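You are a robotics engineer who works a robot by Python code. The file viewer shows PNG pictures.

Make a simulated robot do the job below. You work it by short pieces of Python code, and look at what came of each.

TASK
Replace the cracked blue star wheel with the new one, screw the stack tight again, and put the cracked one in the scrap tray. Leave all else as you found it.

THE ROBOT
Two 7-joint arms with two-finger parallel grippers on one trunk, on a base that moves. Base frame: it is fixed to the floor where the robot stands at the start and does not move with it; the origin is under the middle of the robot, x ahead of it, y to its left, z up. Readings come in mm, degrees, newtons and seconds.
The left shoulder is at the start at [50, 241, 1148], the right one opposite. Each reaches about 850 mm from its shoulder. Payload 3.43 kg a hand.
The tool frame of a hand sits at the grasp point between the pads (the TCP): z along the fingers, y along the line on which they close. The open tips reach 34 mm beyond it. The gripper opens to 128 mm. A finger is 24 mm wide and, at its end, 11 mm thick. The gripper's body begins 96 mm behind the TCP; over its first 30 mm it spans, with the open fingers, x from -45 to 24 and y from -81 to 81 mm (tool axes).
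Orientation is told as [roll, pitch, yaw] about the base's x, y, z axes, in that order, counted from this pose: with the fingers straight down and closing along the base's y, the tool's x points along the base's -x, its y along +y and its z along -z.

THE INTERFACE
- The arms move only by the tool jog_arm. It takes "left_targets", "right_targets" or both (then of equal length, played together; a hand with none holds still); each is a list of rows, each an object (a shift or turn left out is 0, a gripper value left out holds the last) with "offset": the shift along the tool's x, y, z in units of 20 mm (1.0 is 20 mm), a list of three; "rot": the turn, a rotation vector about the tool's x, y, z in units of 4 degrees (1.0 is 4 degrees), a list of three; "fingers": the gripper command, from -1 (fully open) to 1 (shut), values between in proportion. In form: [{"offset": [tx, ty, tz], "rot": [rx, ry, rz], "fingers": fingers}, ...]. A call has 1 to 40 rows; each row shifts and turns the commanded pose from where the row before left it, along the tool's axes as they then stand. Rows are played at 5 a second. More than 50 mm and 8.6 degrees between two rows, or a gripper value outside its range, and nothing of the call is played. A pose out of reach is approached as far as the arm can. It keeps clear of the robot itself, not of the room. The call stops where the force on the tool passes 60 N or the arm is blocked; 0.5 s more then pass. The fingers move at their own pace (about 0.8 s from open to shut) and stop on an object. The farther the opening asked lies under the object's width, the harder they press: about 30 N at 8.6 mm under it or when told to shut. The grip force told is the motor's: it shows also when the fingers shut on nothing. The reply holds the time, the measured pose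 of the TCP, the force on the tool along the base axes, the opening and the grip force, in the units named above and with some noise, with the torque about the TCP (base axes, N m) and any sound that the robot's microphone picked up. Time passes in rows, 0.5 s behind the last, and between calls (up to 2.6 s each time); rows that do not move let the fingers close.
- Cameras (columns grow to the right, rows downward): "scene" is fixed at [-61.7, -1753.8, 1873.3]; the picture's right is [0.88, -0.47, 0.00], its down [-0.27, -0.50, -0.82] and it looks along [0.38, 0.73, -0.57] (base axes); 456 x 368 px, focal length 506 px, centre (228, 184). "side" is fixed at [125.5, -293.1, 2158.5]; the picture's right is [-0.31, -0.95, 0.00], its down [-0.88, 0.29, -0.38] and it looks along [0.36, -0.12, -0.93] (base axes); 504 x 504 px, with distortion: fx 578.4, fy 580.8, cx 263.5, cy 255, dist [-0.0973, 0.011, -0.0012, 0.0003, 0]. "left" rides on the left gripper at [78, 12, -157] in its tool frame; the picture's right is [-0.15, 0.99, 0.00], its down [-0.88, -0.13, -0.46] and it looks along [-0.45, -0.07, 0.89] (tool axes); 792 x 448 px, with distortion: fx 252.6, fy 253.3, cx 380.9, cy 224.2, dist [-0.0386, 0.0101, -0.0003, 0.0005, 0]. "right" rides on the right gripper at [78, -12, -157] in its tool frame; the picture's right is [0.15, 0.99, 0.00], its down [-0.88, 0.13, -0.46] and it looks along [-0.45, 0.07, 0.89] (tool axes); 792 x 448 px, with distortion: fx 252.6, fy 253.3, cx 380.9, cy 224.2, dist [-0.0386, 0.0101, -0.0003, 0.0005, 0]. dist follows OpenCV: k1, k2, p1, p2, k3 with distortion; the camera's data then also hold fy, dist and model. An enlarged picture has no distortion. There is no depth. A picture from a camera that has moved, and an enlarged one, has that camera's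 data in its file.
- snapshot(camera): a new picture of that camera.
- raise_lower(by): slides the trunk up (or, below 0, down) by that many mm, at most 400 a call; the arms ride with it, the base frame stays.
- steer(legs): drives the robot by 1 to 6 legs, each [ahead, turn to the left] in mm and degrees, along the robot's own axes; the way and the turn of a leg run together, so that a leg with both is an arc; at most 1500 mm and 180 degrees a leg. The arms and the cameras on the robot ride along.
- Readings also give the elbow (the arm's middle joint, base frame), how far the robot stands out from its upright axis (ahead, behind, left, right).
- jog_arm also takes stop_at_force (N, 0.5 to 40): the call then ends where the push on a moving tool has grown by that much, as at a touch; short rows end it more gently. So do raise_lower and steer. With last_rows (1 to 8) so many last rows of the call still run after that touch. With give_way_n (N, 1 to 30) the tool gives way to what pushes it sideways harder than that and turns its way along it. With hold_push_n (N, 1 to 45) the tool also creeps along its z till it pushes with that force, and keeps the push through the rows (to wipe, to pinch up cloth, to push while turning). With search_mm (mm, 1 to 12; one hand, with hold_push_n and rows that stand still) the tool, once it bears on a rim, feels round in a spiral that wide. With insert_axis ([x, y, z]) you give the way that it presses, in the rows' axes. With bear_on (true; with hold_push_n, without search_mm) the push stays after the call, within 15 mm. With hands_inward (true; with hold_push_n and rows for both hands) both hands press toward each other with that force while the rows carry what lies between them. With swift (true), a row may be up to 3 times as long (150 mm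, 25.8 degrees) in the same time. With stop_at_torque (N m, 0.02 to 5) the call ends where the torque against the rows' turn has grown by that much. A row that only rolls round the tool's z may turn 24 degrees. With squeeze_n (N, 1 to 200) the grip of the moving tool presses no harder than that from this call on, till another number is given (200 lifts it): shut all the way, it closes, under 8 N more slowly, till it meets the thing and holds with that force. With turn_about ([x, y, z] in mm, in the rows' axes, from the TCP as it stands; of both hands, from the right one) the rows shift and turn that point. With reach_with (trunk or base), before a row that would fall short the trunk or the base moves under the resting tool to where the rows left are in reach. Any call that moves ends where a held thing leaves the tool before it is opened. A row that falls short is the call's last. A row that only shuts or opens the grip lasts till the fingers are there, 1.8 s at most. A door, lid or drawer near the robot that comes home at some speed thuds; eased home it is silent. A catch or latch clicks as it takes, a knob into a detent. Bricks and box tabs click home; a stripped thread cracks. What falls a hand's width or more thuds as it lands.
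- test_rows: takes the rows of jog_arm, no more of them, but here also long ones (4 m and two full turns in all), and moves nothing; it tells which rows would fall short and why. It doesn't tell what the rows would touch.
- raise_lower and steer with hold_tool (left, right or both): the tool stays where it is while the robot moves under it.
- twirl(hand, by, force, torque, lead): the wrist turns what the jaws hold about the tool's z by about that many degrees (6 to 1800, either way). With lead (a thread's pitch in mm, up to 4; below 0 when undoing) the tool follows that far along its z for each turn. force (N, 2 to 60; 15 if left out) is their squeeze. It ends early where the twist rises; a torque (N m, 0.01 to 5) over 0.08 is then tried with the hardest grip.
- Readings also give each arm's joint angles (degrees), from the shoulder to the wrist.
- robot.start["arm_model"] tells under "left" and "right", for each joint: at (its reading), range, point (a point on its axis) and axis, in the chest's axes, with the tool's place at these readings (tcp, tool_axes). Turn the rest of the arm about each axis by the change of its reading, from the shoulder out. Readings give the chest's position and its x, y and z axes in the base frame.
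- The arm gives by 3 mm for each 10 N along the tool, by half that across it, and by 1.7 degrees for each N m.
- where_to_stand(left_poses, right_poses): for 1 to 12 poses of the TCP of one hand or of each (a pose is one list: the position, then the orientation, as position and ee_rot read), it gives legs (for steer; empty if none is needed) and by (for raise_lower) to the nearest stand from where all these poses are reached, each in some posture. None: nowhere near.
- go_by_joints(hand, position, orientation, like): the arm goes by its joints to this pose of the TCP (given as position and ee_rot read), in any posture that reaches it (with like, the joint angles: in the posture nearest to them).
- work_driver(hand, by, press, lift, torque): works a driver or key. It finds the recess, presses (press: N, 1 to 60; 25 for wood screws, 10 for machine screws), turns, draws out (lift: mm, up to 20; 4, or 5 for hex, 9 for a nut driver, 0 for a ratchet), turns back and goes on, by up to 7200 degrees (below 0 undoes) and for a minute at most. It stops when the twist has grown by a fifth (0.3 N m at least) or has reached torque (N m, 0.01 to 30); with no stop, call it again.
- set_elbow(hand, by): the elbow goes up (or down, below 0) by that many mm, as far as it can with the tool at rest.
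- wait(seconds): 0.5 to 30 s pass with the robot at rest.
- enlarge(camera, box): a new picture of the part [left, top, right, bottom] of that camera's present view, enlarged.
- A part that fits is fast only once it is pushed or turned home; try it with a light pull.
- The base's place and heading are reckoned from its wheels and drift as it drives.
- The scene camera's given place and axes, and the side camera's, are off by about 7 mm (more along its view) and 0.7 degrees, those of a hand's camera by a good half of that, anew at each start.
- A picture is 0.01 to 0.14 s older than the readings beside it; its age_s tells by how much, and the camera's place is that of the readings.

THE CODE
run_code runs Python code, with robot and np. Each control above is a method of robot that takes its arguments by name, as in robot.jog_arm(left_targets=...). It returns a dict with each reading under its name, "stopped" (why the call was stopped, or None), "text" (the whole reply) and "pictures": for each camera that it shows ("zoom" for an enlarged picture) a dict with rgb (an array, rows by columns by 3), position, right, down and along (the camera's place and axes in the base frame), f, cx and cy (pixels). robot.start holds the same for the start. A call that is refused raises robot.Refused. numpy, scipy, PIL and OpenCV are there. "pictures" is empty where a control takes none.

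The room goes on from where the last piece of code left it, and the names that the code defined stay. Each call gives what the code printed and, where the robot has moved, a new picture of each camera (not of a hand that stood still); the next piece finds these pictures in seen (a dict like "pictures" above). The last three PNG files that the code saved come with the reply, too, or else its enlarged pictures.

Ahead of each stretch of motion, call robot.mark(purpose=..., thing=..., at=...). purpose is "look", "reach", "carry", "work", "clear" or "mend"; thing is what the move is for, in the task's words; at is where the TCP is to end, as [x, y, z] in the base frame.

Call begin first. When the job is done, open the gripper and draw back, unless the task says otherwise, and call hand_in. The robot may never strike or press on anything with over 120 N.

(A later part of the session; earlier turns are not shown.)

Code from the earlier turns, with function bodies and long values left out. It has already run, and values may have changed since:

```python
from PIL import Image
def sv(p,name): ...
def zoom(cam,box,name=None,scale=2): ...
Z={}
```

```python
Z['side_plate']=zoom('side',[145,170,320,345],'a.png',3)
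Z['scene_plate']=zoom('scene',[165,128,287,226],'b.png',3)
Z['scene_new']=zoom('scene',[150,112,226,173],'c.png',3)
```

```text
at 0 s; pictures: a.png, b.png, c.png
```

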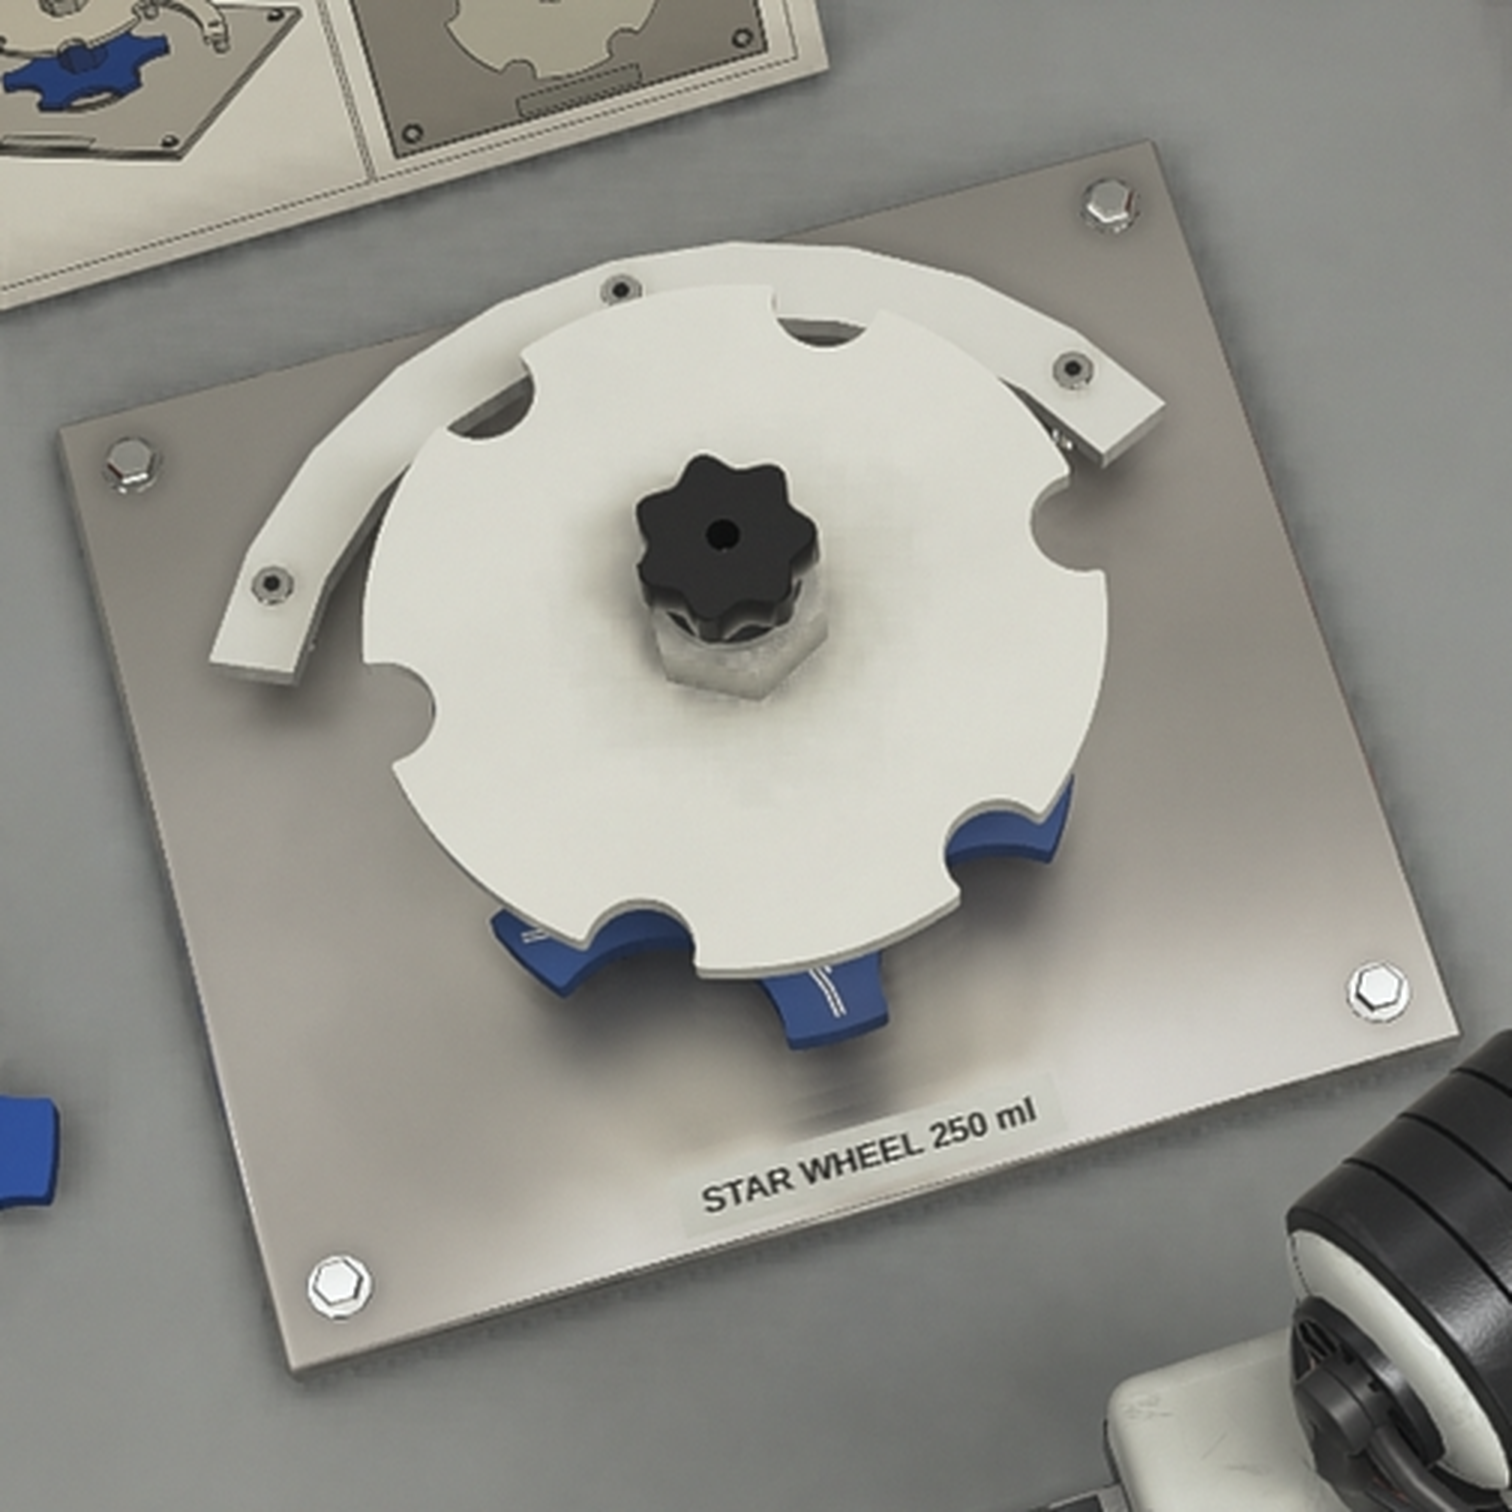

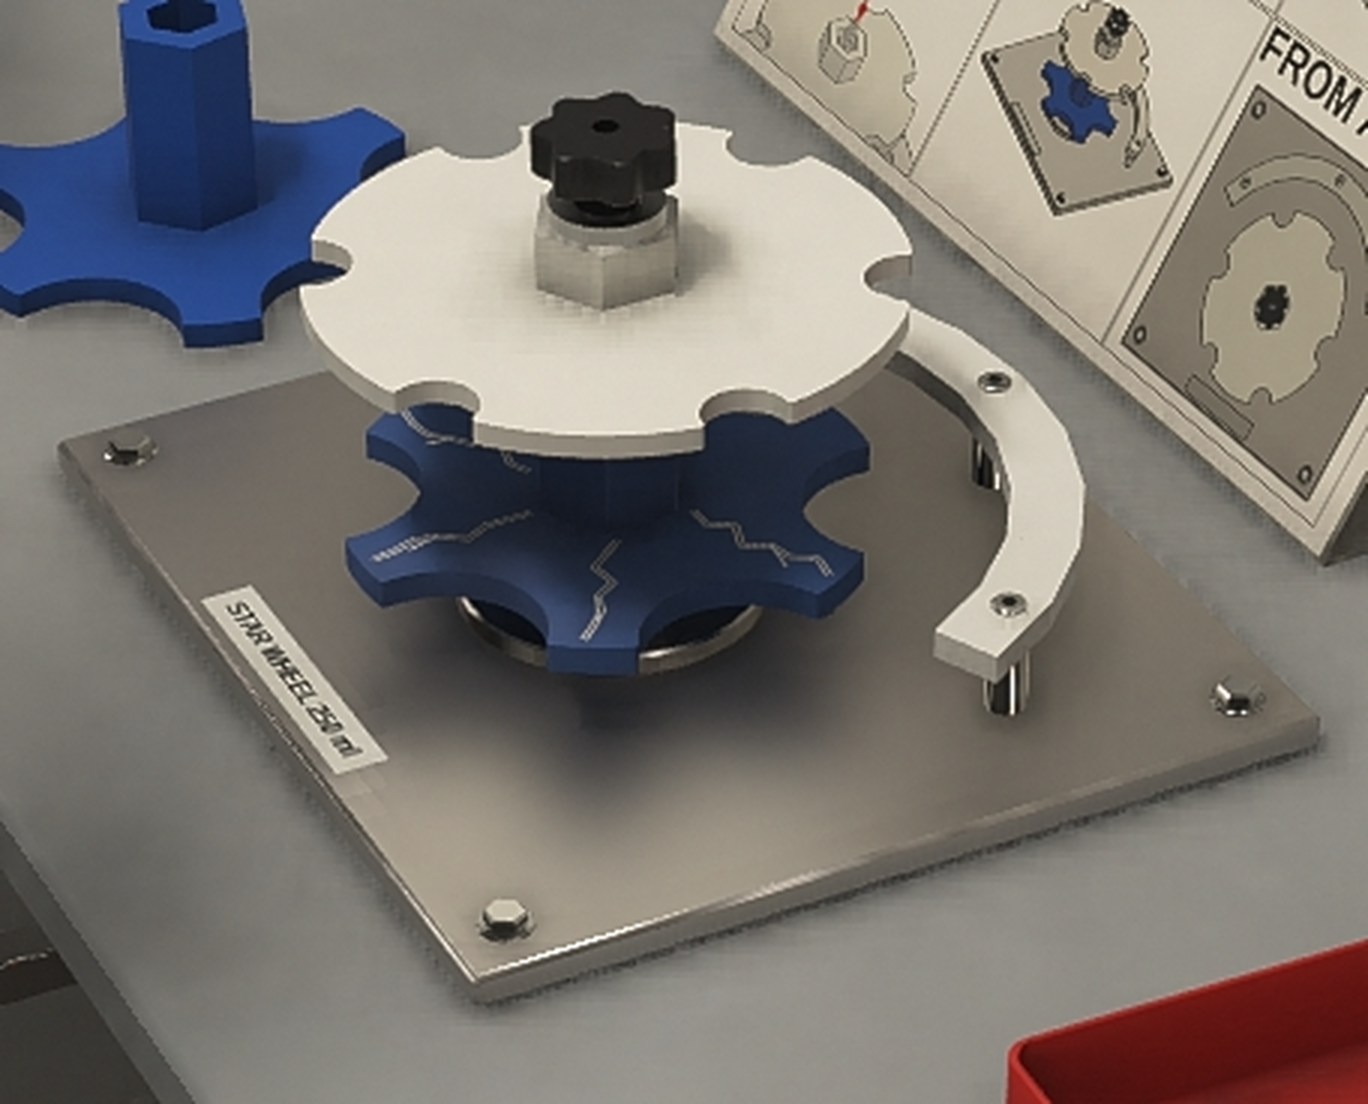

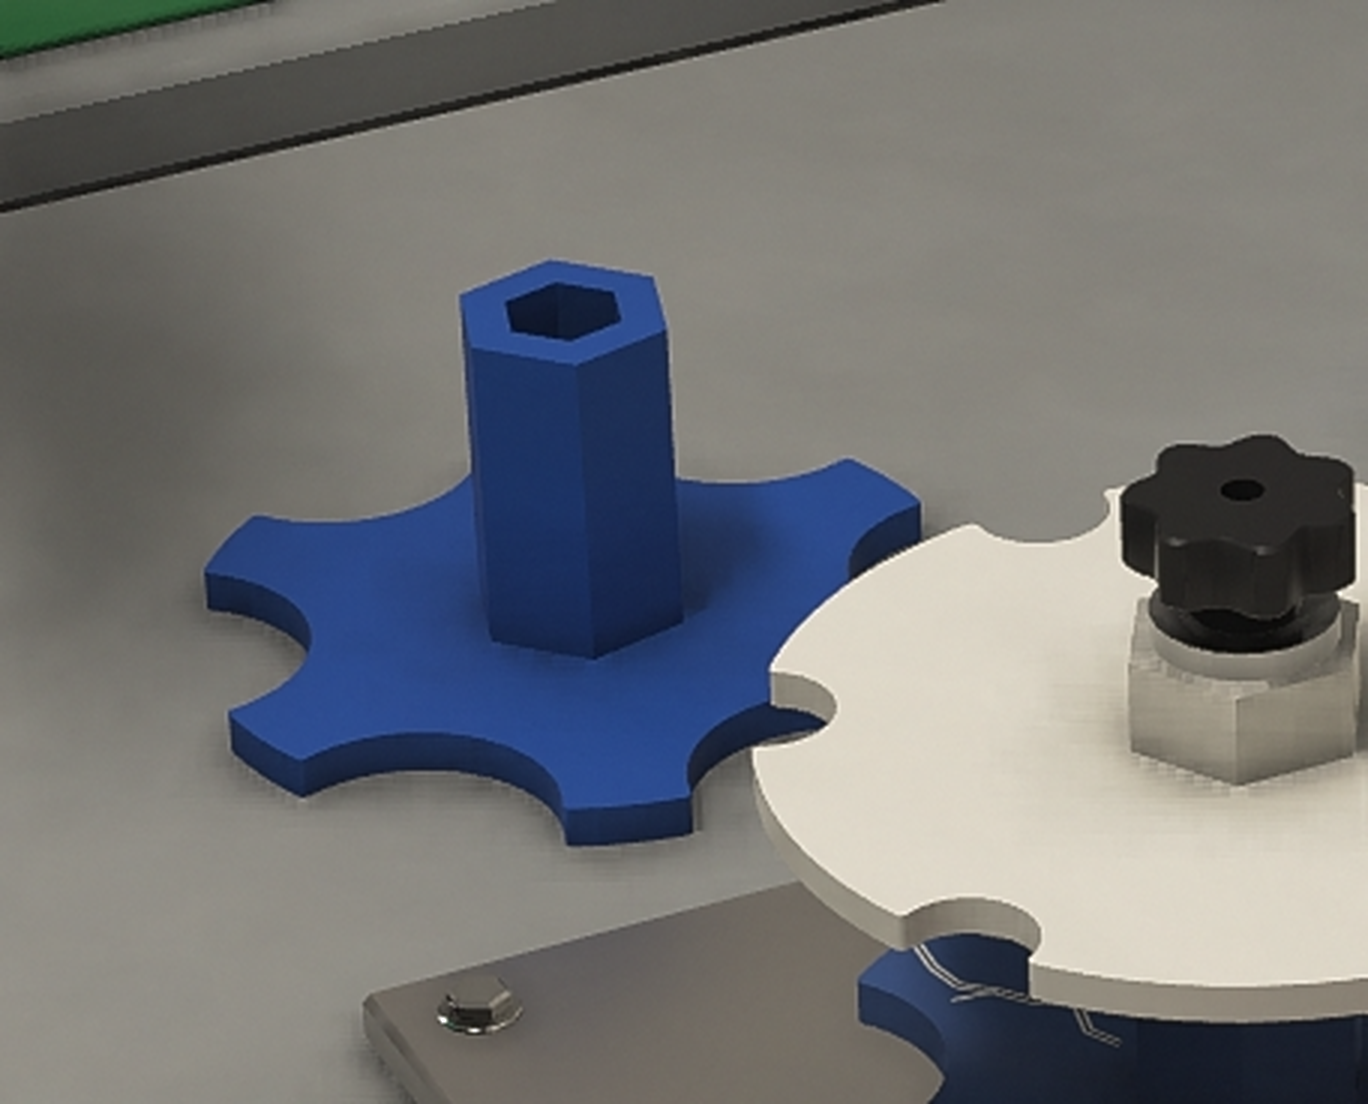

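```python
from scipy.optimize import least_squares
from scipy.spatial.transform import Rotation as Rot
def camR(p):
    M=np.array([p['right'],p['down'],p['along']],float).T
    u,_,vt=np.linalg.svd(M); return u@vt
def camof(key): return key.split('_')[0]
def cpose(key,P):
    p=Z[key]; c=camof(key); R0=camR(p)
    d=np.array([P[c+'_t%d'%i] for i in range(3)]); w=np.radians([P[c+'_r%d'%i] for i in range(3)])
    return np.array(p['position'],float)+R0@d, R0@Rot.from_rotvec(w).as_matrix()
def proj(key,X,P):
    p=Z[key]; t,R=cpose(key,P); q=(np.atleast_2d(X)-t)@R
    return np.c_[p['f']*q[:,0]/q[:,2]+p['cx'],p['f']*q[:,1]/q[:,2]+p['cy']]
def back(key,uv,z,P,s=1):
    p=Z[key]; t,R=cpose(key,P); d=R@np.array([(uv[0]/s-p['cx'])/p['f'],(uv[1]/s-p['cy'])/p['f'],1]); return t+d*(z-t[2])/d[2]
def ring(x,y,z,r,angs): a=np.radians(angs); return np.c_[x+r*np.cos(a),y+r*np.sin(a),np.full(len(a),z)]
A6=np.arange(6)*60.
def model(name,P):
    if name[0]=='@': return np.array([[P[name+'x'],P[name+'y'],P[name+'z']]])
    o,k=name.split('.')
    if o in 'no':
        x,y,th,z0=(P['nx'],P['ny'],P['nth'],P['zt']) if o=='n' else (P['sx'],P['sy'],P['sth'],P['zo'])
        tee=np.r_[A6+th+P['bha'],A6+th-P['bha']]
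        return {'top':ring(x,y,z0+P['bH'],P['bR'],A6+th),'in':ring(x,y,z0+P['bH'],P['bRi'],A6+th),'base':ring(x,y,z0+P['bT'],P['bR'],A6+th),
          'tt':ring(x,y,z0+P['bT'],P['bRt'],tee),'tb':ring(x,y,z0,P['bRt'],tee)}[k]
    if o=='w':
        x,y,th=P['sx'],P['sy'],P['wth']
        return {'tt':ring(x,y,P['zw'],P['wRt'],np.r_[A6+th+P['wha'],A6+th-P['wha']]),'base':ring(x,y,P['zw'],P['wR'],A6+th),'top':ring(x,y,P['zwh'],P['wR'],A6+th),
          'tb':ring(x,y,P['zwb'],P['wRt'],np.r_[A6+th+P['wha'],A6+th-P['wha']]),'knob':np.array([[x,y,P['zk']]])}[k]
OBS=[]
def add(key,s,name,pts,sig=1.5):
    for q in pts: OBS.append(dict(key=key,name=name,uv=np.array(q,float)/s,sig=sig/s,idx=None))
add('side_new',2,'n.top',[(345,292),(475,291),(531,399),(455,507),(323,508),(269,401)])
add('side_new',2,'n.in',[(369,339),(442,338),(473,399),(430,460),(356,461),(326,400)])
add('side_new',2,'n.base',[(619,513),(549,617),(425,618)])
add('side_new',2,'n.tt',[(257,199),(378,133),(686,130),(797,194),(934,446),(926,576),(744,846),(622,914),(55,582),(70,453)],2)
add('left_new',2,'n.top',[(729,616),(862,632),(908,722),(653,692),(706,784)])
add('left_new',2,'n.in',[(754,658),(825,667),(852,718),(808,761),(737,753),(709,703)])
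add('left_new',2,'n.base',[(753,393),(864,407),(687,464)])
add('left_new',2,'n.tt',[(579,181),(699,137),(996,178),(1095,251),(1183,476),(1157,570),(980,729),(623,729),(531,677),(408,476),(415,377)],2)
add('scene_new',3,'n.top',[(551,260),(653,277),(666,329),(577,365),(472,347),(460,295)])
add('scene_new',3,'n.in',[(559,282),(615,292),(622,321),(571,341),(513,331),(506,302)])
add('scene_new',3,'n.base',[(492,640),(594,658),(683,621)])
add('scene_new',3,'n.tt',[(252,517),(205,571),(230,711),(302,760),(566,809),(691,797),(920,502),(850,459)],2)
add('scene_new',3,'n.tb',[(208,608),(232,750),(304,797),(568,845),(692,833)],2)
add('side_stack',2,'w.tt',[(548,84),(680,113),(910,308),(952,431),(873,727),(776,821),(456,913),(314,881),(86,668),(52,542),(146,255),(242,166)],2)
add('side_stack',2,'w.base',[(421,565),(534,590),(617,513)],2)
add('side_stack',2,'w.top',[(531,553),(613,477)],4)
add('side_stack',2,'w.knob',[(488,387)])
add('scene_stack',2,'w.tt',[(126,238),(115,287),(208,394),(289,425),(521,429),(610,404),(729,303),(732,252),(627,155),(549,129),(252,146),(336,125)],2)
add('scene_stack',2,'w.tb',[(289,446),(521,451),(610,425),(208,415)],2)
add('scene_stack',2,'w.base',[(353,289),(419,310),(492,291)],2)
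add('scene_stack',2,'w.top',[(419,256),(351,236),(493,238)],2)
add('scene_stack',2,'w.knob',[(423,125)])
add('left_stack',2,'w.tt',[(298,486),(565,459),(692,494),(240,538),(263,707),(329,774)],2)
add('scene_stack',2,'o.tt',[(160,543),(196,583),(363,650),(456,652),(639,597),(683,559),(688,450),(181,436)],2)
add('scene_stack',2,'o.tb',[(161,571),(197,611),(364,677),(456,678),(639,622),(682,585)],2)
add('right_stack',2,'o.tt',[(690,461),(797,473),(975,594),(1002,668),(463,528),(399,592)],2)
add('right_stack',2,'o.tb',[(692,436),(795,449),(971,571),(464,505)],2)
add('left_stack',2,'o.tt',[(637,281),(722,268),(521,380)],2)
add('side_stack',2,'o.tt',[(567,1003),(688,968),(292,937),(205,857),(888,769)],2)
FP={'@bnr':[('side_plate',3,(1379,986)),('scene_plate',3,(505,912)),('right_stack',2,(193,249)),('left_stack',2,(285,204))],
'@bnl':[('side_plate',3,(338,1281)),('scene_new',3,(478,992)),('right_stack',2,(1289,398))],
'@bfr':[('side_plate',3,(1108,199)),('scene_plate',3,(1237,692))],
'@l1':[('scene_plate',3,(203,599)),('right_stack',2,(961,303)),('left_stack',2,(873,97))],
'@l2':[('scene_plate',3,(250,586)),('right_stack',2,(946,356)),('left_stack',2,(892,145))],
'@l3':[('scene_plate',3,(388,759)),('right_stack',2,(550,301)),('left_stack',2,(576,181))],
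'@l4':[('scene_plate',3,(337,773)),('right_stack',2,(560,246)),('left_stack',2,(547,134))],
'@g1':[('side_plate',3,(621,290)),('scene_plate',3,(994,380))],
'@g2':[('side_plate',3,(1072,369)),('scene_plate',3,(1009,602))]}
P={}; PRI={}
for c in ['side','scene','left','right']:
    k=1 if c in('side','scene') else .55
    for i in range(3):
        P[c+'_t%d'%i]=0;P[c+'_r%d'%i]=0; PRI[c+'_t%d'%i]=(0,(4 if i<2 else 8)*k); PRI[c+'_r%d'%i]=(0,.45*k)
def tri(obs,P):
    A=np.zeros((3,3));b=np.zeros(3)
    for key,s,uv in obs:
        t,_=cpose(key,P); d=back(key,uv,0,P,s)-t; d/=np.linalg.norm(d); M=np.eye(3)-np.outer(d,d); A+=M;b+=M@t
    return np.linalg.solve(A,b)
for n,ob in FP.items():
    X=tri(ob,P); P[n+'x'],P[n+'y'],P[n+'z']=X
    for key,s,uv in ob: add(key,s,n,[uv],2)
    print(n,X.round(1))
kn=tri([('side_stack',2,(488,387)),('scene_stack',2,(423,125))],P); nw=tri([('side_new',2,(400,400)),('left_new',2,(781,710)),('scene_new',3,(564,312))],P)
print(kn,nw)
```

```text
@bnr [ 528.9 -529.6  832.9]
@bnl [ 532.3 -229.4  833.3]
@bfr [ 780.6 -536.1  836. ]
@l1 [ 520.4 -320.5  825. ]
@l2 [ 537.4 -321.2  826.2]
@l3 [ 535.2 -432.3  826.9]
@l4 [ 517.3 -432.   826.7]
@g1 [ 778.2 -386.3  870.6]
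@g2 [ 714.7 -502.5  870.8]
[ 636.61852025 -381.6568642  1001.80946408] [626.47746787 -72.70970819 899.69849751]
at 0 s; pictures: none, as the robot has not moved
```

```python
P.update(nx=626.5,ny=-72.7,nth=12,zt=817,bH=83,bT=12,bR=26,bRi=14.6,bRt=93,bha=8.5,sx=636.6,sy=-381.7,sth=0,zo=850,wth=0,zw=942,wRt=93,wha=21,wR=26,zwh=964,zwb=934,zk=1002)
def solve(P,rematch=True,verbose=True):
    names=list(P)
    for it in range(3):
        if rematch:
            groups={}
            for o in OBS: groups.setdefault((o['key'],o['name']),[]).append(o)
            for (key,name),os_ in groups.items():
                uv=proj(key,model(name,P),P)
                for o in os_: o['idx']=int(np.argmin(np.linalg.norm(uv-o['uv'],axis=1)))
        def res(v):
            Q=dict(zip(names,v)); out=[]
            for (key,name),os_ in groups.items():
                uv=proj(key,model(name,Q),Q)
                for o in os_: out+=list((uv[o['idx']]-o['uv'])/o['sig'])
            out+=[(Q[n]-m)/s for n,(m,s) in PRI.items()]
            return np.array(out)
        s=least_squares(res,[P[n] for n in names],loss='soft_l1',f_scale=2,x_scale='jac',max_nfev=60)
        P=dict(zip(names,s.x))
    sd=dict(zip(names,np.sqrt(np.diag(np.linalg.pinv(s.jac.T@s.jac)))))
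    if verbose:
        for (key,name),os_ in groups.items():
            uv=proj(key,model(name,P),P); e=[np.linalg.norm(uv[o['idx']]-o['uv']) for o in os_]
            if max(e)>1.5: print(key,name,np.round(e,1))
        print('; '.join('%s %.2f±%.2f'%(n,P[n],sd[n]) for n in names if n[0]!='@'))
    return P,sd
P,sd=solve(P)
for n in FP: print(n,model(n,P).round(1))
```

```text
side_new n.tt [1.5 0.3 0.  1.5 0.4 0.8 0.8 0.9 1.  0.7]
left_new n.tt [0.3 1.2 1.6 0.  0.4 0.4 0.6 0.8 0.6 0.5 0.6]
side_stack w.tt [0.3 0.6 0.9 0.7 1.3 1.  0.4 1.3 0.4 0.1 1.8 0.8]
scene_stack w.tt [0.1 0.2 0.6 1.7 0.6 0.3 0.3 0.7 0.7 1.  0.6 0.5]
left_stack w.tt [0.5 1.7 0.5 0.4 0.9 0.1]
scene_stack o.tt [0.1 1.6 1.  1.2 1.1 0.8 1.1 0.6]
scene_stack o.tb [1.2 0.5 1.2 1.  1.5 1.1]
left_stack @bnr [2.]
side_t0 2.59±2.48; side_r0 -0.18±0.08; side_t1 -2.05±2.31; side_r1 -0.40±0.09; side_t2 0.58±4.79; side_r2 -0.32±0.12; scene_t0 0.90±3.33; scene_r0 0.28±0.07; scene_t1 -2.51±3.03; scene_r1 0.34±0.10; scene_t2 -13.32±7.56; scene_r2 0.37±0.09; left_t0 -2.59±2.32; left_r0 0.20±0.10; left_t1 -1.63±1.84; left_r1 -0.21±0.09; left_t2 -0.07±2.97; left_r2 0.06±0.11; right_t0 4.11±2.49; right_r0 -0.01±0.20; right_t1 1.32±1.84; right_r1 0.35±0.23; right_t2 6.09±3.02; right_r2 0.20±0.15; nx 628.57±2.64; ny -71.63±2.31; nth 12.67±0.13; zt 819.88±3.49; bH 86.08±0.45; bT 9.88±0.22; bR 25.35±0.13; bRi 14.29±0.10; bRt 89.86±0.40; bha 8.89±0.05; sx 644.09±2.44; sy -376.49±2.24; sth -1.31±0.16; zo 859.51±3.28; wth -1.33±0.14; zw 954.15±3.06; wRt 97.82±0.44; wha 21.09±0.06; wR 25.32±0.23; zwh 973.97±3.03; zwb 945.96±3.07; zk 1006.65±2.98
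@bnr [[ 530.  -524.2  837.1]]
@bnl [[ 536.9 -223.7  837.1]]
@bfr [[ 790.9 -529.6  835.3]]
@l1 [[ 521.6 -318.6  832. ]]
@l2 [[ 538.5 -319.3  832.9]]
@l3 [[ 536.5 -429.1  832.3]]
@l4 [[ 518.6 -428.6  832.4]]
@g1 [[ 787.8 -379.8  872.1]]
@g2 [[ 723.9 -496.3  871.8]]
at 0 s; pictures: none, as the robot has not moved
```

```python
Z['side_tray']=zoom('side',[310,105,475,270],'a.png',2)
Z['scene_tray']=zoom('scene',[240,190,375,299],'b.png',2)
Z['scene_rob']=zoom('scene',[0,100,300,368],'c.png',3)
Z['side_all']=zoom('side',[0,0,504,504],None)
```

```text
at 0 s; pictures: a.png, b.png, c.png
```

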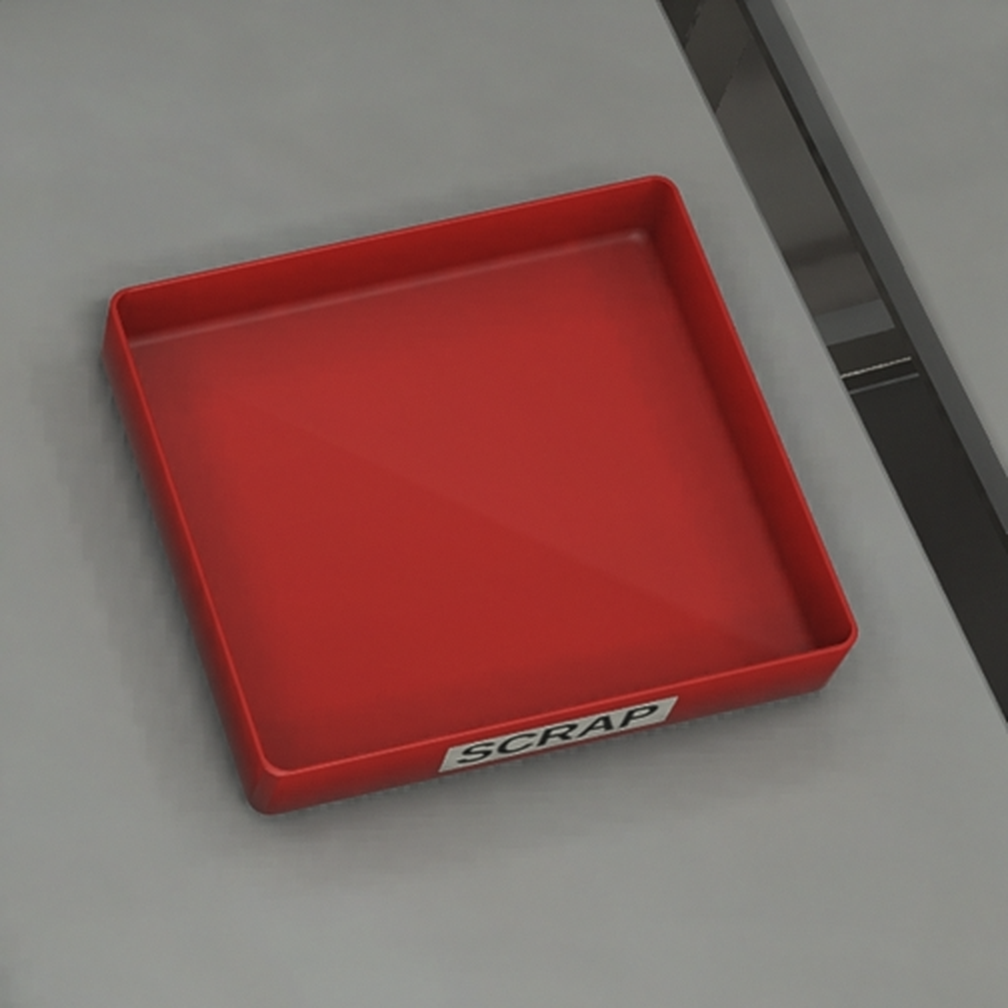

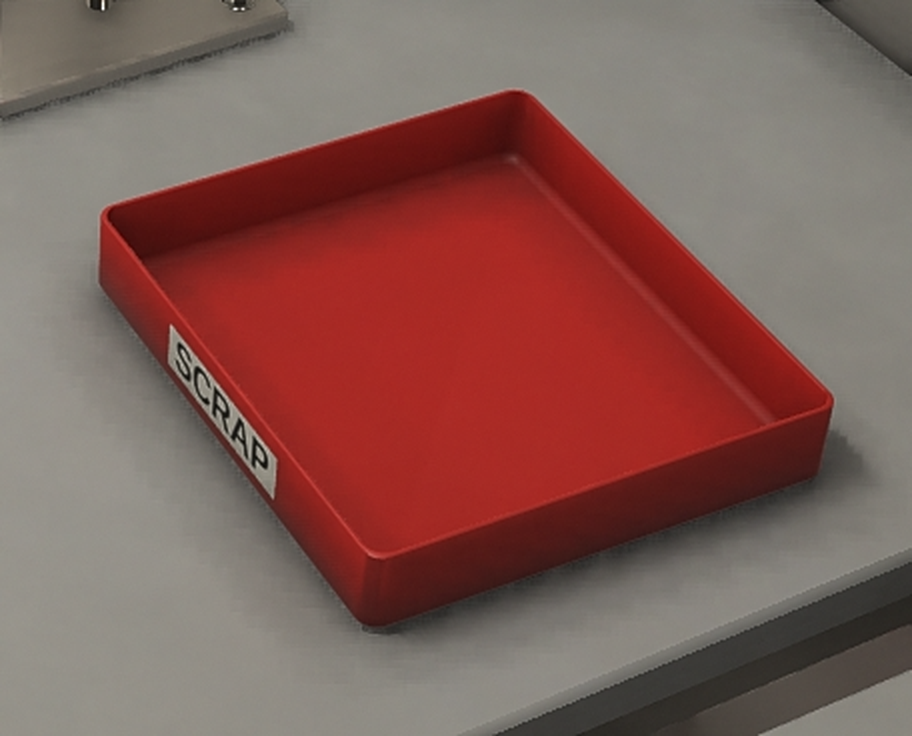

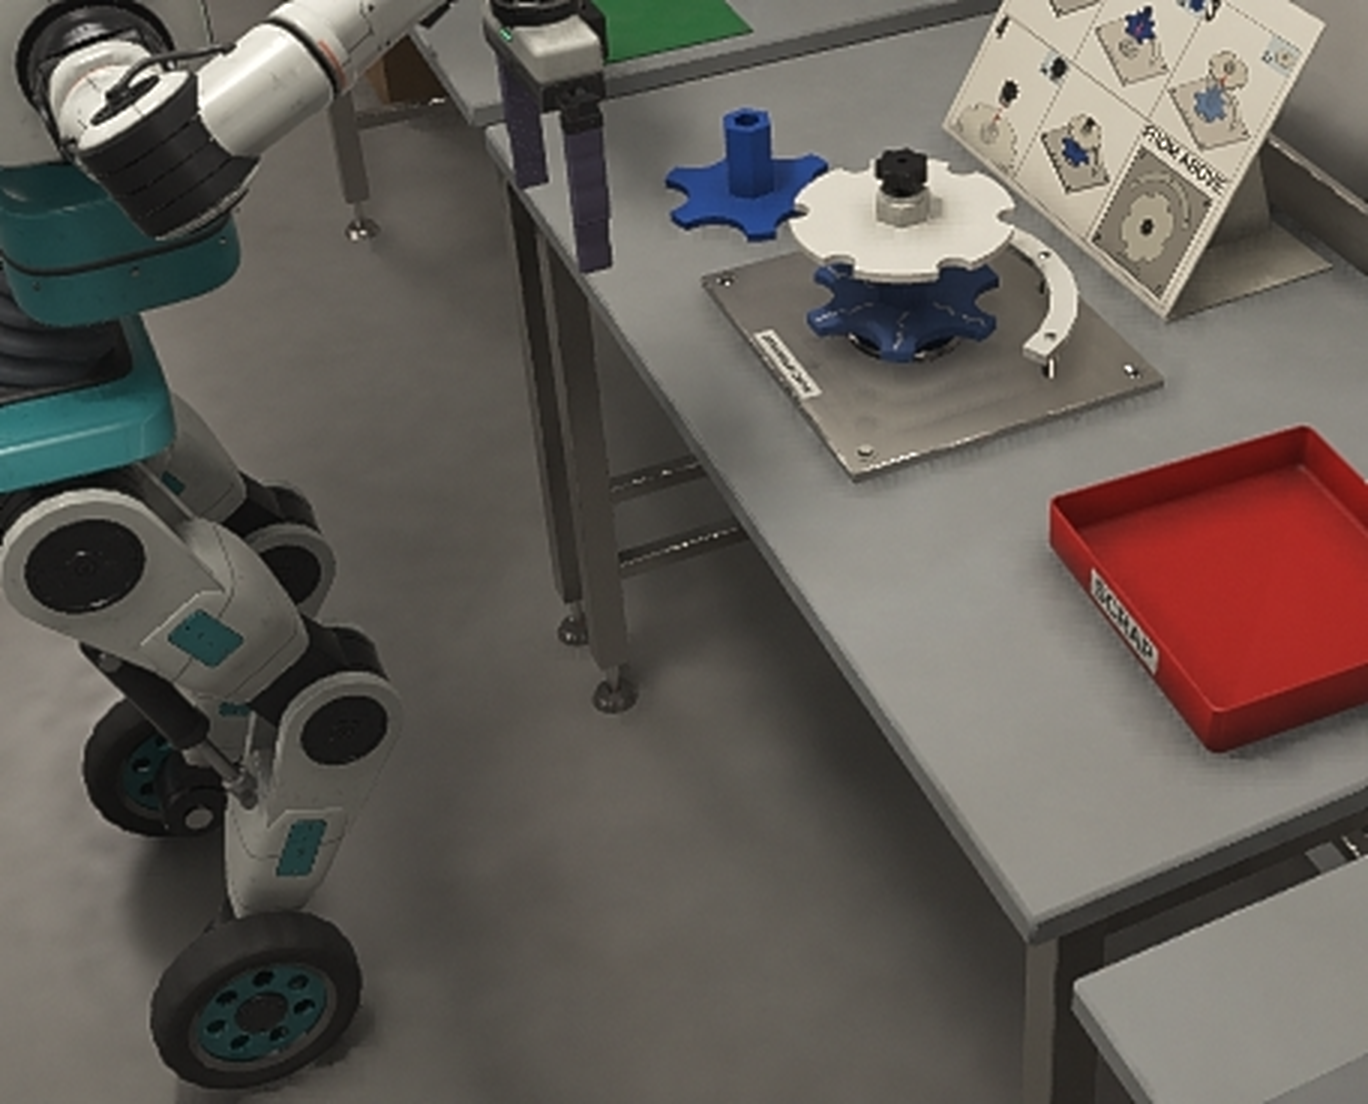

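```python
Z['side_all']=zoom('side',[0,0,504,504],'a.png',2)
Z['scene_knob']=zoom('scene',[200,130,240,162],'b.png',2)
Z['right_all']=zoom('right',[0,0,792,448],'c.png',2)
```

```text
at 0 s; pictures: a.png, b.png, c.png
```

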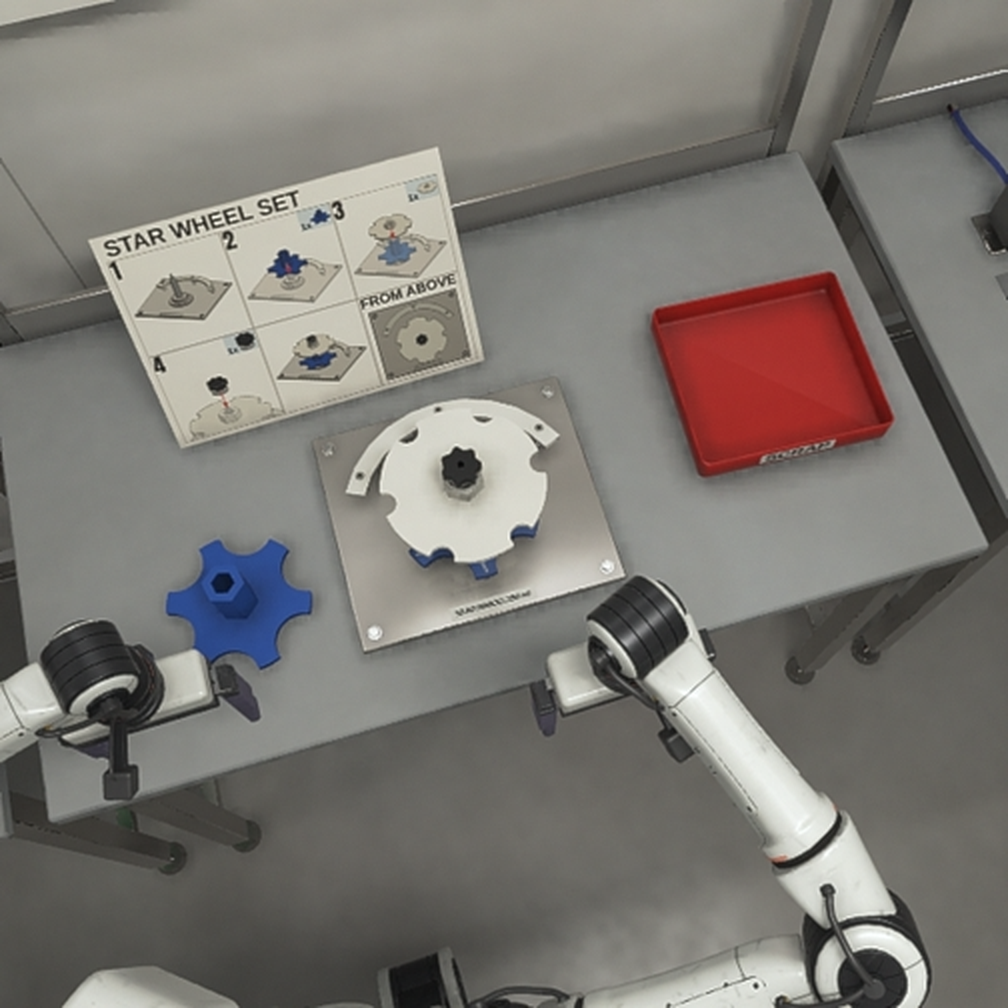

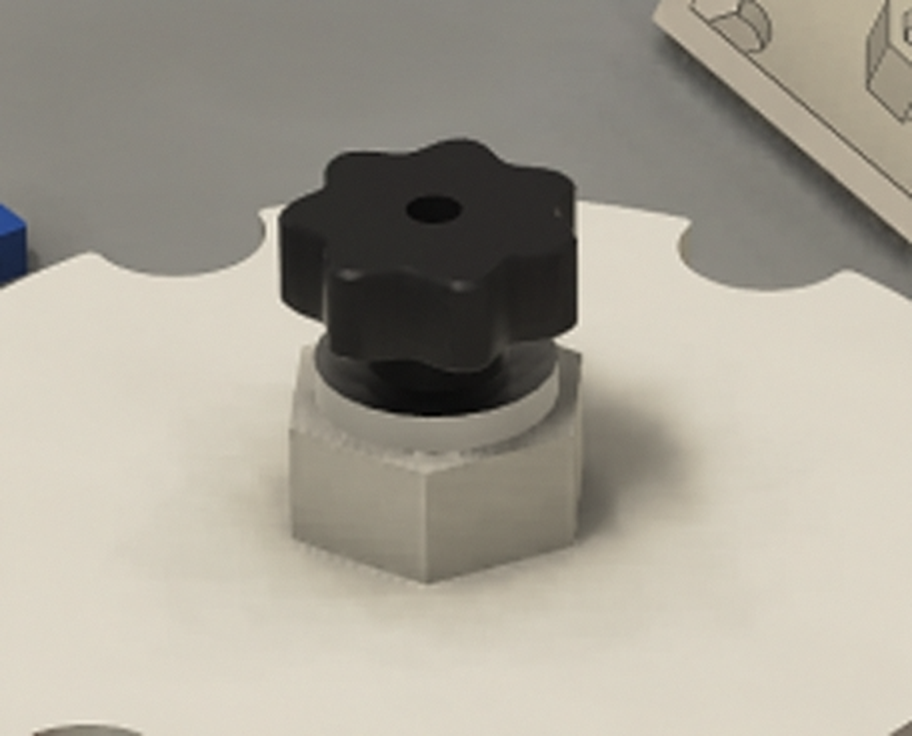

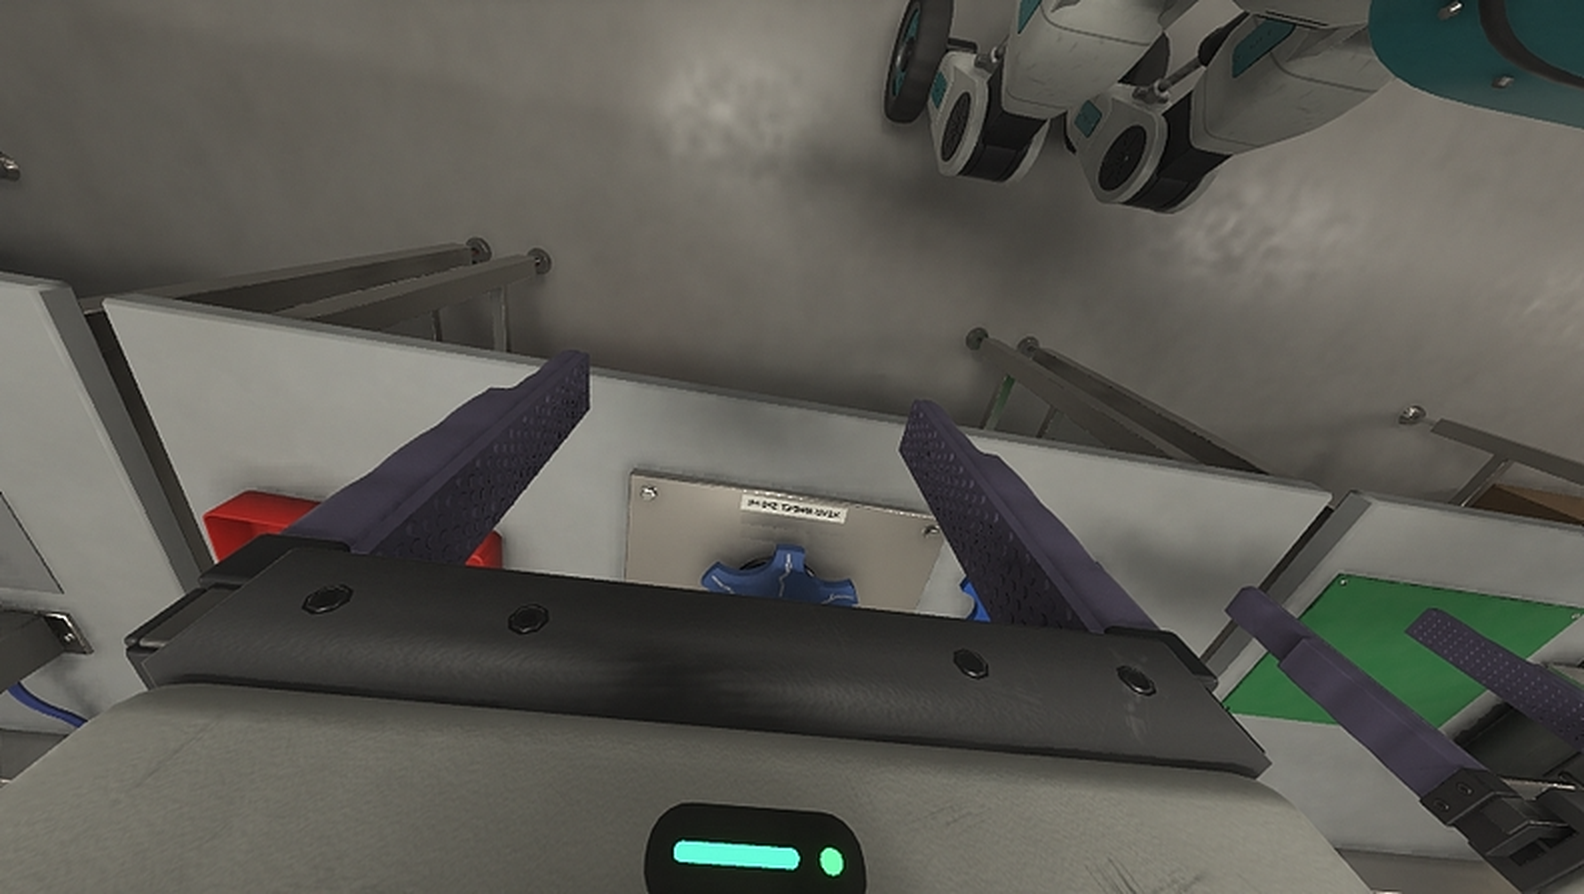

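```python
tc=[tri([('side_tray',2,a),('scene_tray',2,b)],P) for a,b in [((115,293),(517,90)),((668,179),(833,402)),((855,640),(373,558)),((272,774),(102,211))]]
print(np.round(tc,0),np.mean(tc,0))
print('table',[back('side_all',q,820,P,2).round() for q in [(47,820),(986,548),(795,153)]])
print('placard',[back('side_all',q,822,P,2).round() for q in [(183,447),(484,360)]], tri([('side_all',2,(437,148)),('scene_rob',3,(1325,22))],P).round())
print('leg',back('scene_rob',(614,697),5,P,3).round(),back('side_all',(247,835),5,P,2).round(),back('side_all',(799,670),5,P,2).round())
print('knee',tri([('right_all',2,(958,128)),('scene_rob',3,(344,728))],P).round(),'wheel',tri([('right_all',2,(905,55)),('scene_rob',3,(262,1014))],P).round())
# chest front
for q in [(240,260),(175,430)]:
    for z in [950,900,850,800,750]: print(q,back('scene_rob',q,z,P,3).round())
# knob lobes
for q in [(464,289),(556,303),(603,385),(563,467),(470,489),(388,439),(384,352)]:
    X=back('side_stack',q,P['zk'],P,2); d=X[:2]-[P['sx'],P['sy']]; print(np.hypot(*d).round(1),np.degrees(np.arctan2(d[1],d[0])).round(1))
u=np.array([-61.7-644,-1753.8+376.]);u/=np.linalg.norm(u)
for r,z in [(23,1006.6),(23,990),(20,980),(20,974)]:
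    print(r,z,2*proj('scene_knob',[P['sx']+u[0]*r,P['sy']+u[1]*r,z],P))
S=[644,-376];N=[629,-72];T=list(np.mean(tc,0)[:2])
Rp=[S+[940,0,0,0],S+[1110,0,0,0],T+[900,0,0,0],N+[900,0,0,12]]
for kw in [dict(right_poses=Rp),dict(right_poses=Rp,left_poses=[S+[990,0,0,-60],S+[1080,0,0,-60]]),dict(right_poses=Rp[:3],left_poses=[S+[940,0,0,-60],S+[1110,0,0,-60],N+[900,0,0,12]])]:
    try: print(robot.where_to_stand(**kw)['text'])
    except Exception as e: print(e)
```

```text
[[ 845. -700.  866.]
 [ 828. -954.  865.]
 [ 595. -937.  864.]
 [ 613. -683.  865.]] [ 719.94907703 -818.43594296  864.85541007]
table [array([440., 200., 820.]), array([ 410., -995.,  820.]), array([ 1062., -1007.,   820.])]
placard [array([865., -46., 822.]), array([ 868., -465.,  822.])] [1015. -462. 1087.]
leg [487. 148.   5.] [489. 149.   5.] [ 464. -955.    5.]
knee [ 118. -177.  409.] wheel [ -27. -215.  101.]
(240, 260) [ 120. -171.  950.]
(240, 260) [130. -86. 900.]
(240, 260) [140.  -0. 850.]
(240, 260) [150.  85. 800.]
(240, 260) [160. 170. 750.]
(175, 430) [  22. -390.  950.]
(175, 430) [  27. -317.  900.]
(175, 430) [  32. -243.  850.]
(175, 430) [  36. -169.  800.]
(175, 430) [ 41. -96. 750.]
23.2 -3.8
23.7 -53.3
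23.9 -106.8
24.2 -156.6
23.3 154.2
23.7 102.0
23.4 52.0
23 1006.6 [[435.93550353 283.78784591]]
23 990 [[437.21325613 377.96616028]]
20 980 [[437.84838587 424.33179134]]
20 974 [[438.30359081 457.88407894]]
legs: [[0.0, -36.9], [375.0, 0.0], [0.0, 36.9]]
by: 0.0
legs: [[0.0, -36.9], [375.0, 0.0], [0.0, 36.9]]
by: 0.0
legs: [[0.0, -45.0], [424.3, 0.0], [0.0, 45.0]]
by: 0.0
at 0 s; pictures: scene, side
```

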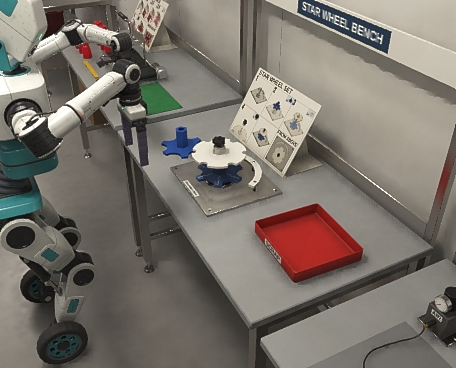

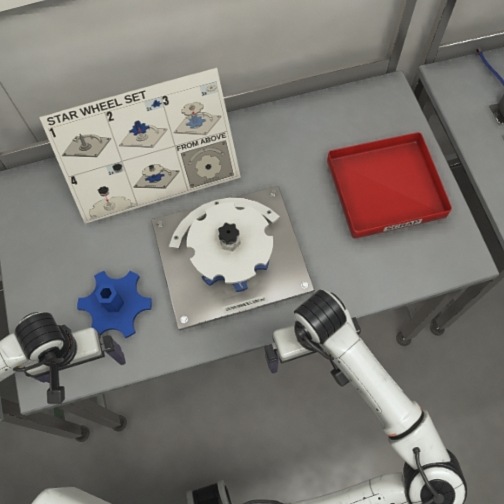

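```python
R0=np.diag([-1.,1,-1])
def Rtool(rpy): return Rot.from_euler('xyz',rpy,degrees=True).as_matrix()@R0
def rpy_of(R): return Rot.from_matrix(R@R0.T).as_euler('xyz',degrees=True)
CMD={'left':[np.array([440.,-22,1042.7]),Rtool([0,0,0])],'right':[np.array([322.2,-441.5,1104.1]),Rtool([0,0,0])]}
LOG=[]
def fing(w): return float(np.clip(1-2*w/128.,-1,1))
def show(r,hands=('left','right')):
    global last; last=r; LOG.append(r)
    print('t',r['t'],'stopped:',r['stopped'])
    for h in hands:
        print(h,'pos',r[h+'_position'],'rot',r[h+'_ee_rot'],'F',r[h+'_wrist_force'],'M',r[h+'_moment'],'w',r[h+'_grip_width'],'g',r[h+'_grasp_force'],'\n   q',r[h+'_joint angles'],'cmd',CMD[h][0].round(1),rpy_of(CMD[h][1]).round(1))
    for l in r['text'].split('\n'):
        if not any(l.startswith(k) for k in ['t:','left_pos','left_ee','left_wrist_force:','left_moment','left_grip','left_grasp','left_joint','left_elbow','right_pos','right_ee','right_wrist_force:','right_moment','right_grip','right_grasp','right_joint','right_elbow','stands out','chest axes','trunk travel']): print('  |',l)
def path(h,wps,step=42,rstep=7.5,blend=35,n=None):
    """wps: list of (pos, rpy or yaw or None, width or None) -> list of poses, corners rounded, eased ends"""
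    pts=[CMD[h][0]];es=[rpy_of(CMD[h][1])];ws=[None]
    for w in wps:
        pts.append(np.array(w[0],float)); e=w[1] if len(w)>1 else None
        es.append(es[-1] if e is None else (np.array([0,0,e],float) if np.isscalar(e) else np.array(e,float))); ws.append(w[2] if len(w)>2 else None)
    k=step/rstep; V=np.c_[np.array(pts),np.array(es)*k]
    D=[V[0]];I=[1]
    for i in range(1,len(V)-1):
        a=V[i]-V[i-1];b=V[i+1]-V[i]; la=np.linalg.norm(a);lb=np.linalg.norm(b); d=min(blend,la/2,lb/2)
        for t in np.linspace(0,1,12): D.append((1-t)**2*(V[i]-a/la*d)+2*t*(1-t)*V[i]+t*t*(V[i]+b/lb*d)); I.append(i if t<.5 else i+1)
    D.append(V[-1]);I.append(len(V)-1); D=np.array(D); s=np.r_[0,np.cumsum(np.linalg.norm(np.diff(D,axis=0),axis=1))]
    def prof(n): return np.minimum(1,np.minimum(np.arange(1,n+1),np.arange(n,0,-1))/2.6)
    if n is None:
        n=1
        while prof(n).sum()*step<s[-1]: n+=1
    ss=np.cumsum(prof(n));ss=ss/ss[-1]*s[-1]; out=[]
    for x in ss:
        v=np.array([np.interp(x,s,D[:,j]) for j in range(6)]); seg=I[min(len(I)-1,int(np.searchsorted(s,x-1e-9)))]
        out.append((v[:3],Rtool(v[3:]/k),ws[seg]))
    return out
def rows_of(h,poses):
    p,R=CMD[h]; rows=[]
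    for q,Q,w in poses:
        row={'offset':(R.T@(q-p)/20).tolist(),'rot':(np.degrees(Rot.from_matrix(R.T@Q).as_rotvec())/4).tolist()}
        if w is not None: row['fingers']=fing(w)
        rows.append(row); p,R=q,Q
    return rows
def play(test=False,still=0,**kw):
    ps={h:kw.pop(h) for h in ('left','right') if h in kw}
    rows={h:rows_of(h,v) for h,v in ps.items()}; n=max(map(len,rows.values()))+still
    for h in rows: rows[h]+=[{'offset':[0,0,0]}]*(n-len(rows[h]))
    a={h+'_targets':v for h,v in rows.items()}
    if test: r=robot.test_rows(**a); print(r['text']); return r
    r=robot.jog_arm(**a,**kw)
    for h,v in ps.items():
        CMD[h]=[np.array(r[h+'_position'],float),Rtool(r[h+'_ee_rot'])] if r['stopped'] else [v[-1][0].copy(),v[-1][1].copy()]
    show(r,tuple(ps)); return r
pl=path('left',[([370,140,1120],0)])
play(test=True,left=pl)
robot.mark(purpose='reach',thing='white star wheel on the stack',at=[370,140,1120])
r=play(left=pl)
```

```text
every row is in reach
t 1.9 stopped: None
left pos [369.9, 139.6, 1121.0] rot [0.0, 0.0, 0.0] F [-0.2, 0.5, -0.8] M [0.02, 0.01, 0.02] w 128.0 g 0.0 
   q [119.5, 37.3, -85.4, 107.0, -60.3, 103.7, -105.8] cmd [ 370.  140. 1120.] [0. 0. 0.]
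  | left joints allow a turn about the tool's z of: [70.0, -310.0]
  | robot x, y, heading: [1.7, 3.3, -0.1]
  | chest position: [-0.3, -0.5, 1147.1]
at 2 s; pictures: scene, left, side
```

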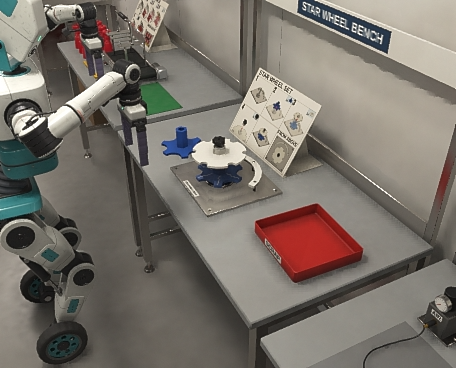

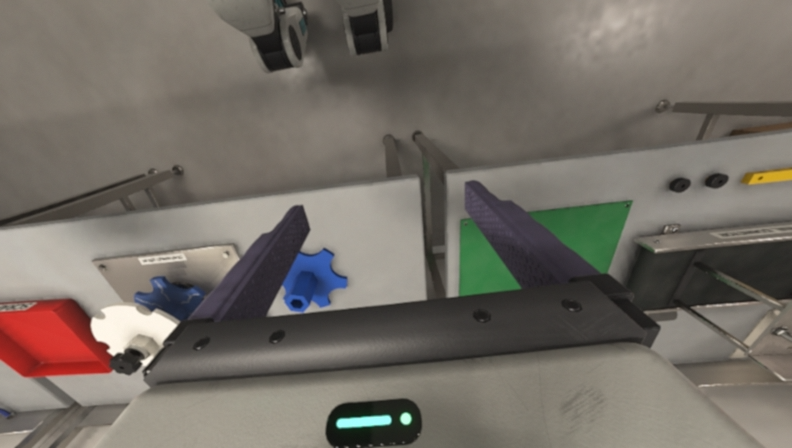

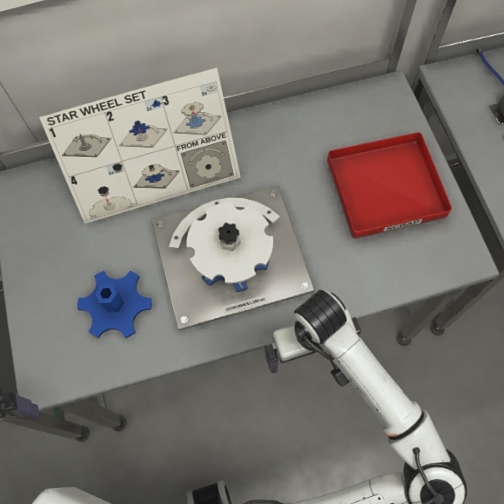

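```python
robot.mark(purpose='reach',thing='knob on the star wheel stack',at=[567,-687,1104])
r=robot.steer(legs=[[0,-55],[218,0],[142,55]])
for h in CMD: CMD[h]=[np.array(r[h+'_position'],float),Rtool(r[h+'_ee_rot'])]
show(r)
```

```text
t 8.7 stopped: None
left pos [615.2, -108.3, 1119.6] rot [0.0, 0.0, -0.1] F [0.3, -0.5, 0.3] M [-0.02, 0.0, 0.02] w 128.0 g 0.1 
   q [119.4, 37.4, -85.3, 107.0, -60.4, 103.8, -105.8] cmd [ 615.2 -108.3 1119.6] [ 0.   0.  -0.1]
right pos [566.1, -690.2, 1104.6] rot [0.1, 0.0, 0.0] F [0.7, 0.5, 0.5] M [0.0, 0.0, -0.02] w 128.0 g 0.0 
   q [10.2, 107.5, 13.8, 108.4, -64.9, 106.4, -157.4] cmd [ 566.1 -690.2 1104.6] [0.1 0.  0. ]
  | robot x, y, heading: [243.1, -249.9, -0.1]
  | chest position: [245.9, -248.6, 1146.7]
at 9 s; pictures: scene, right, left, side
```

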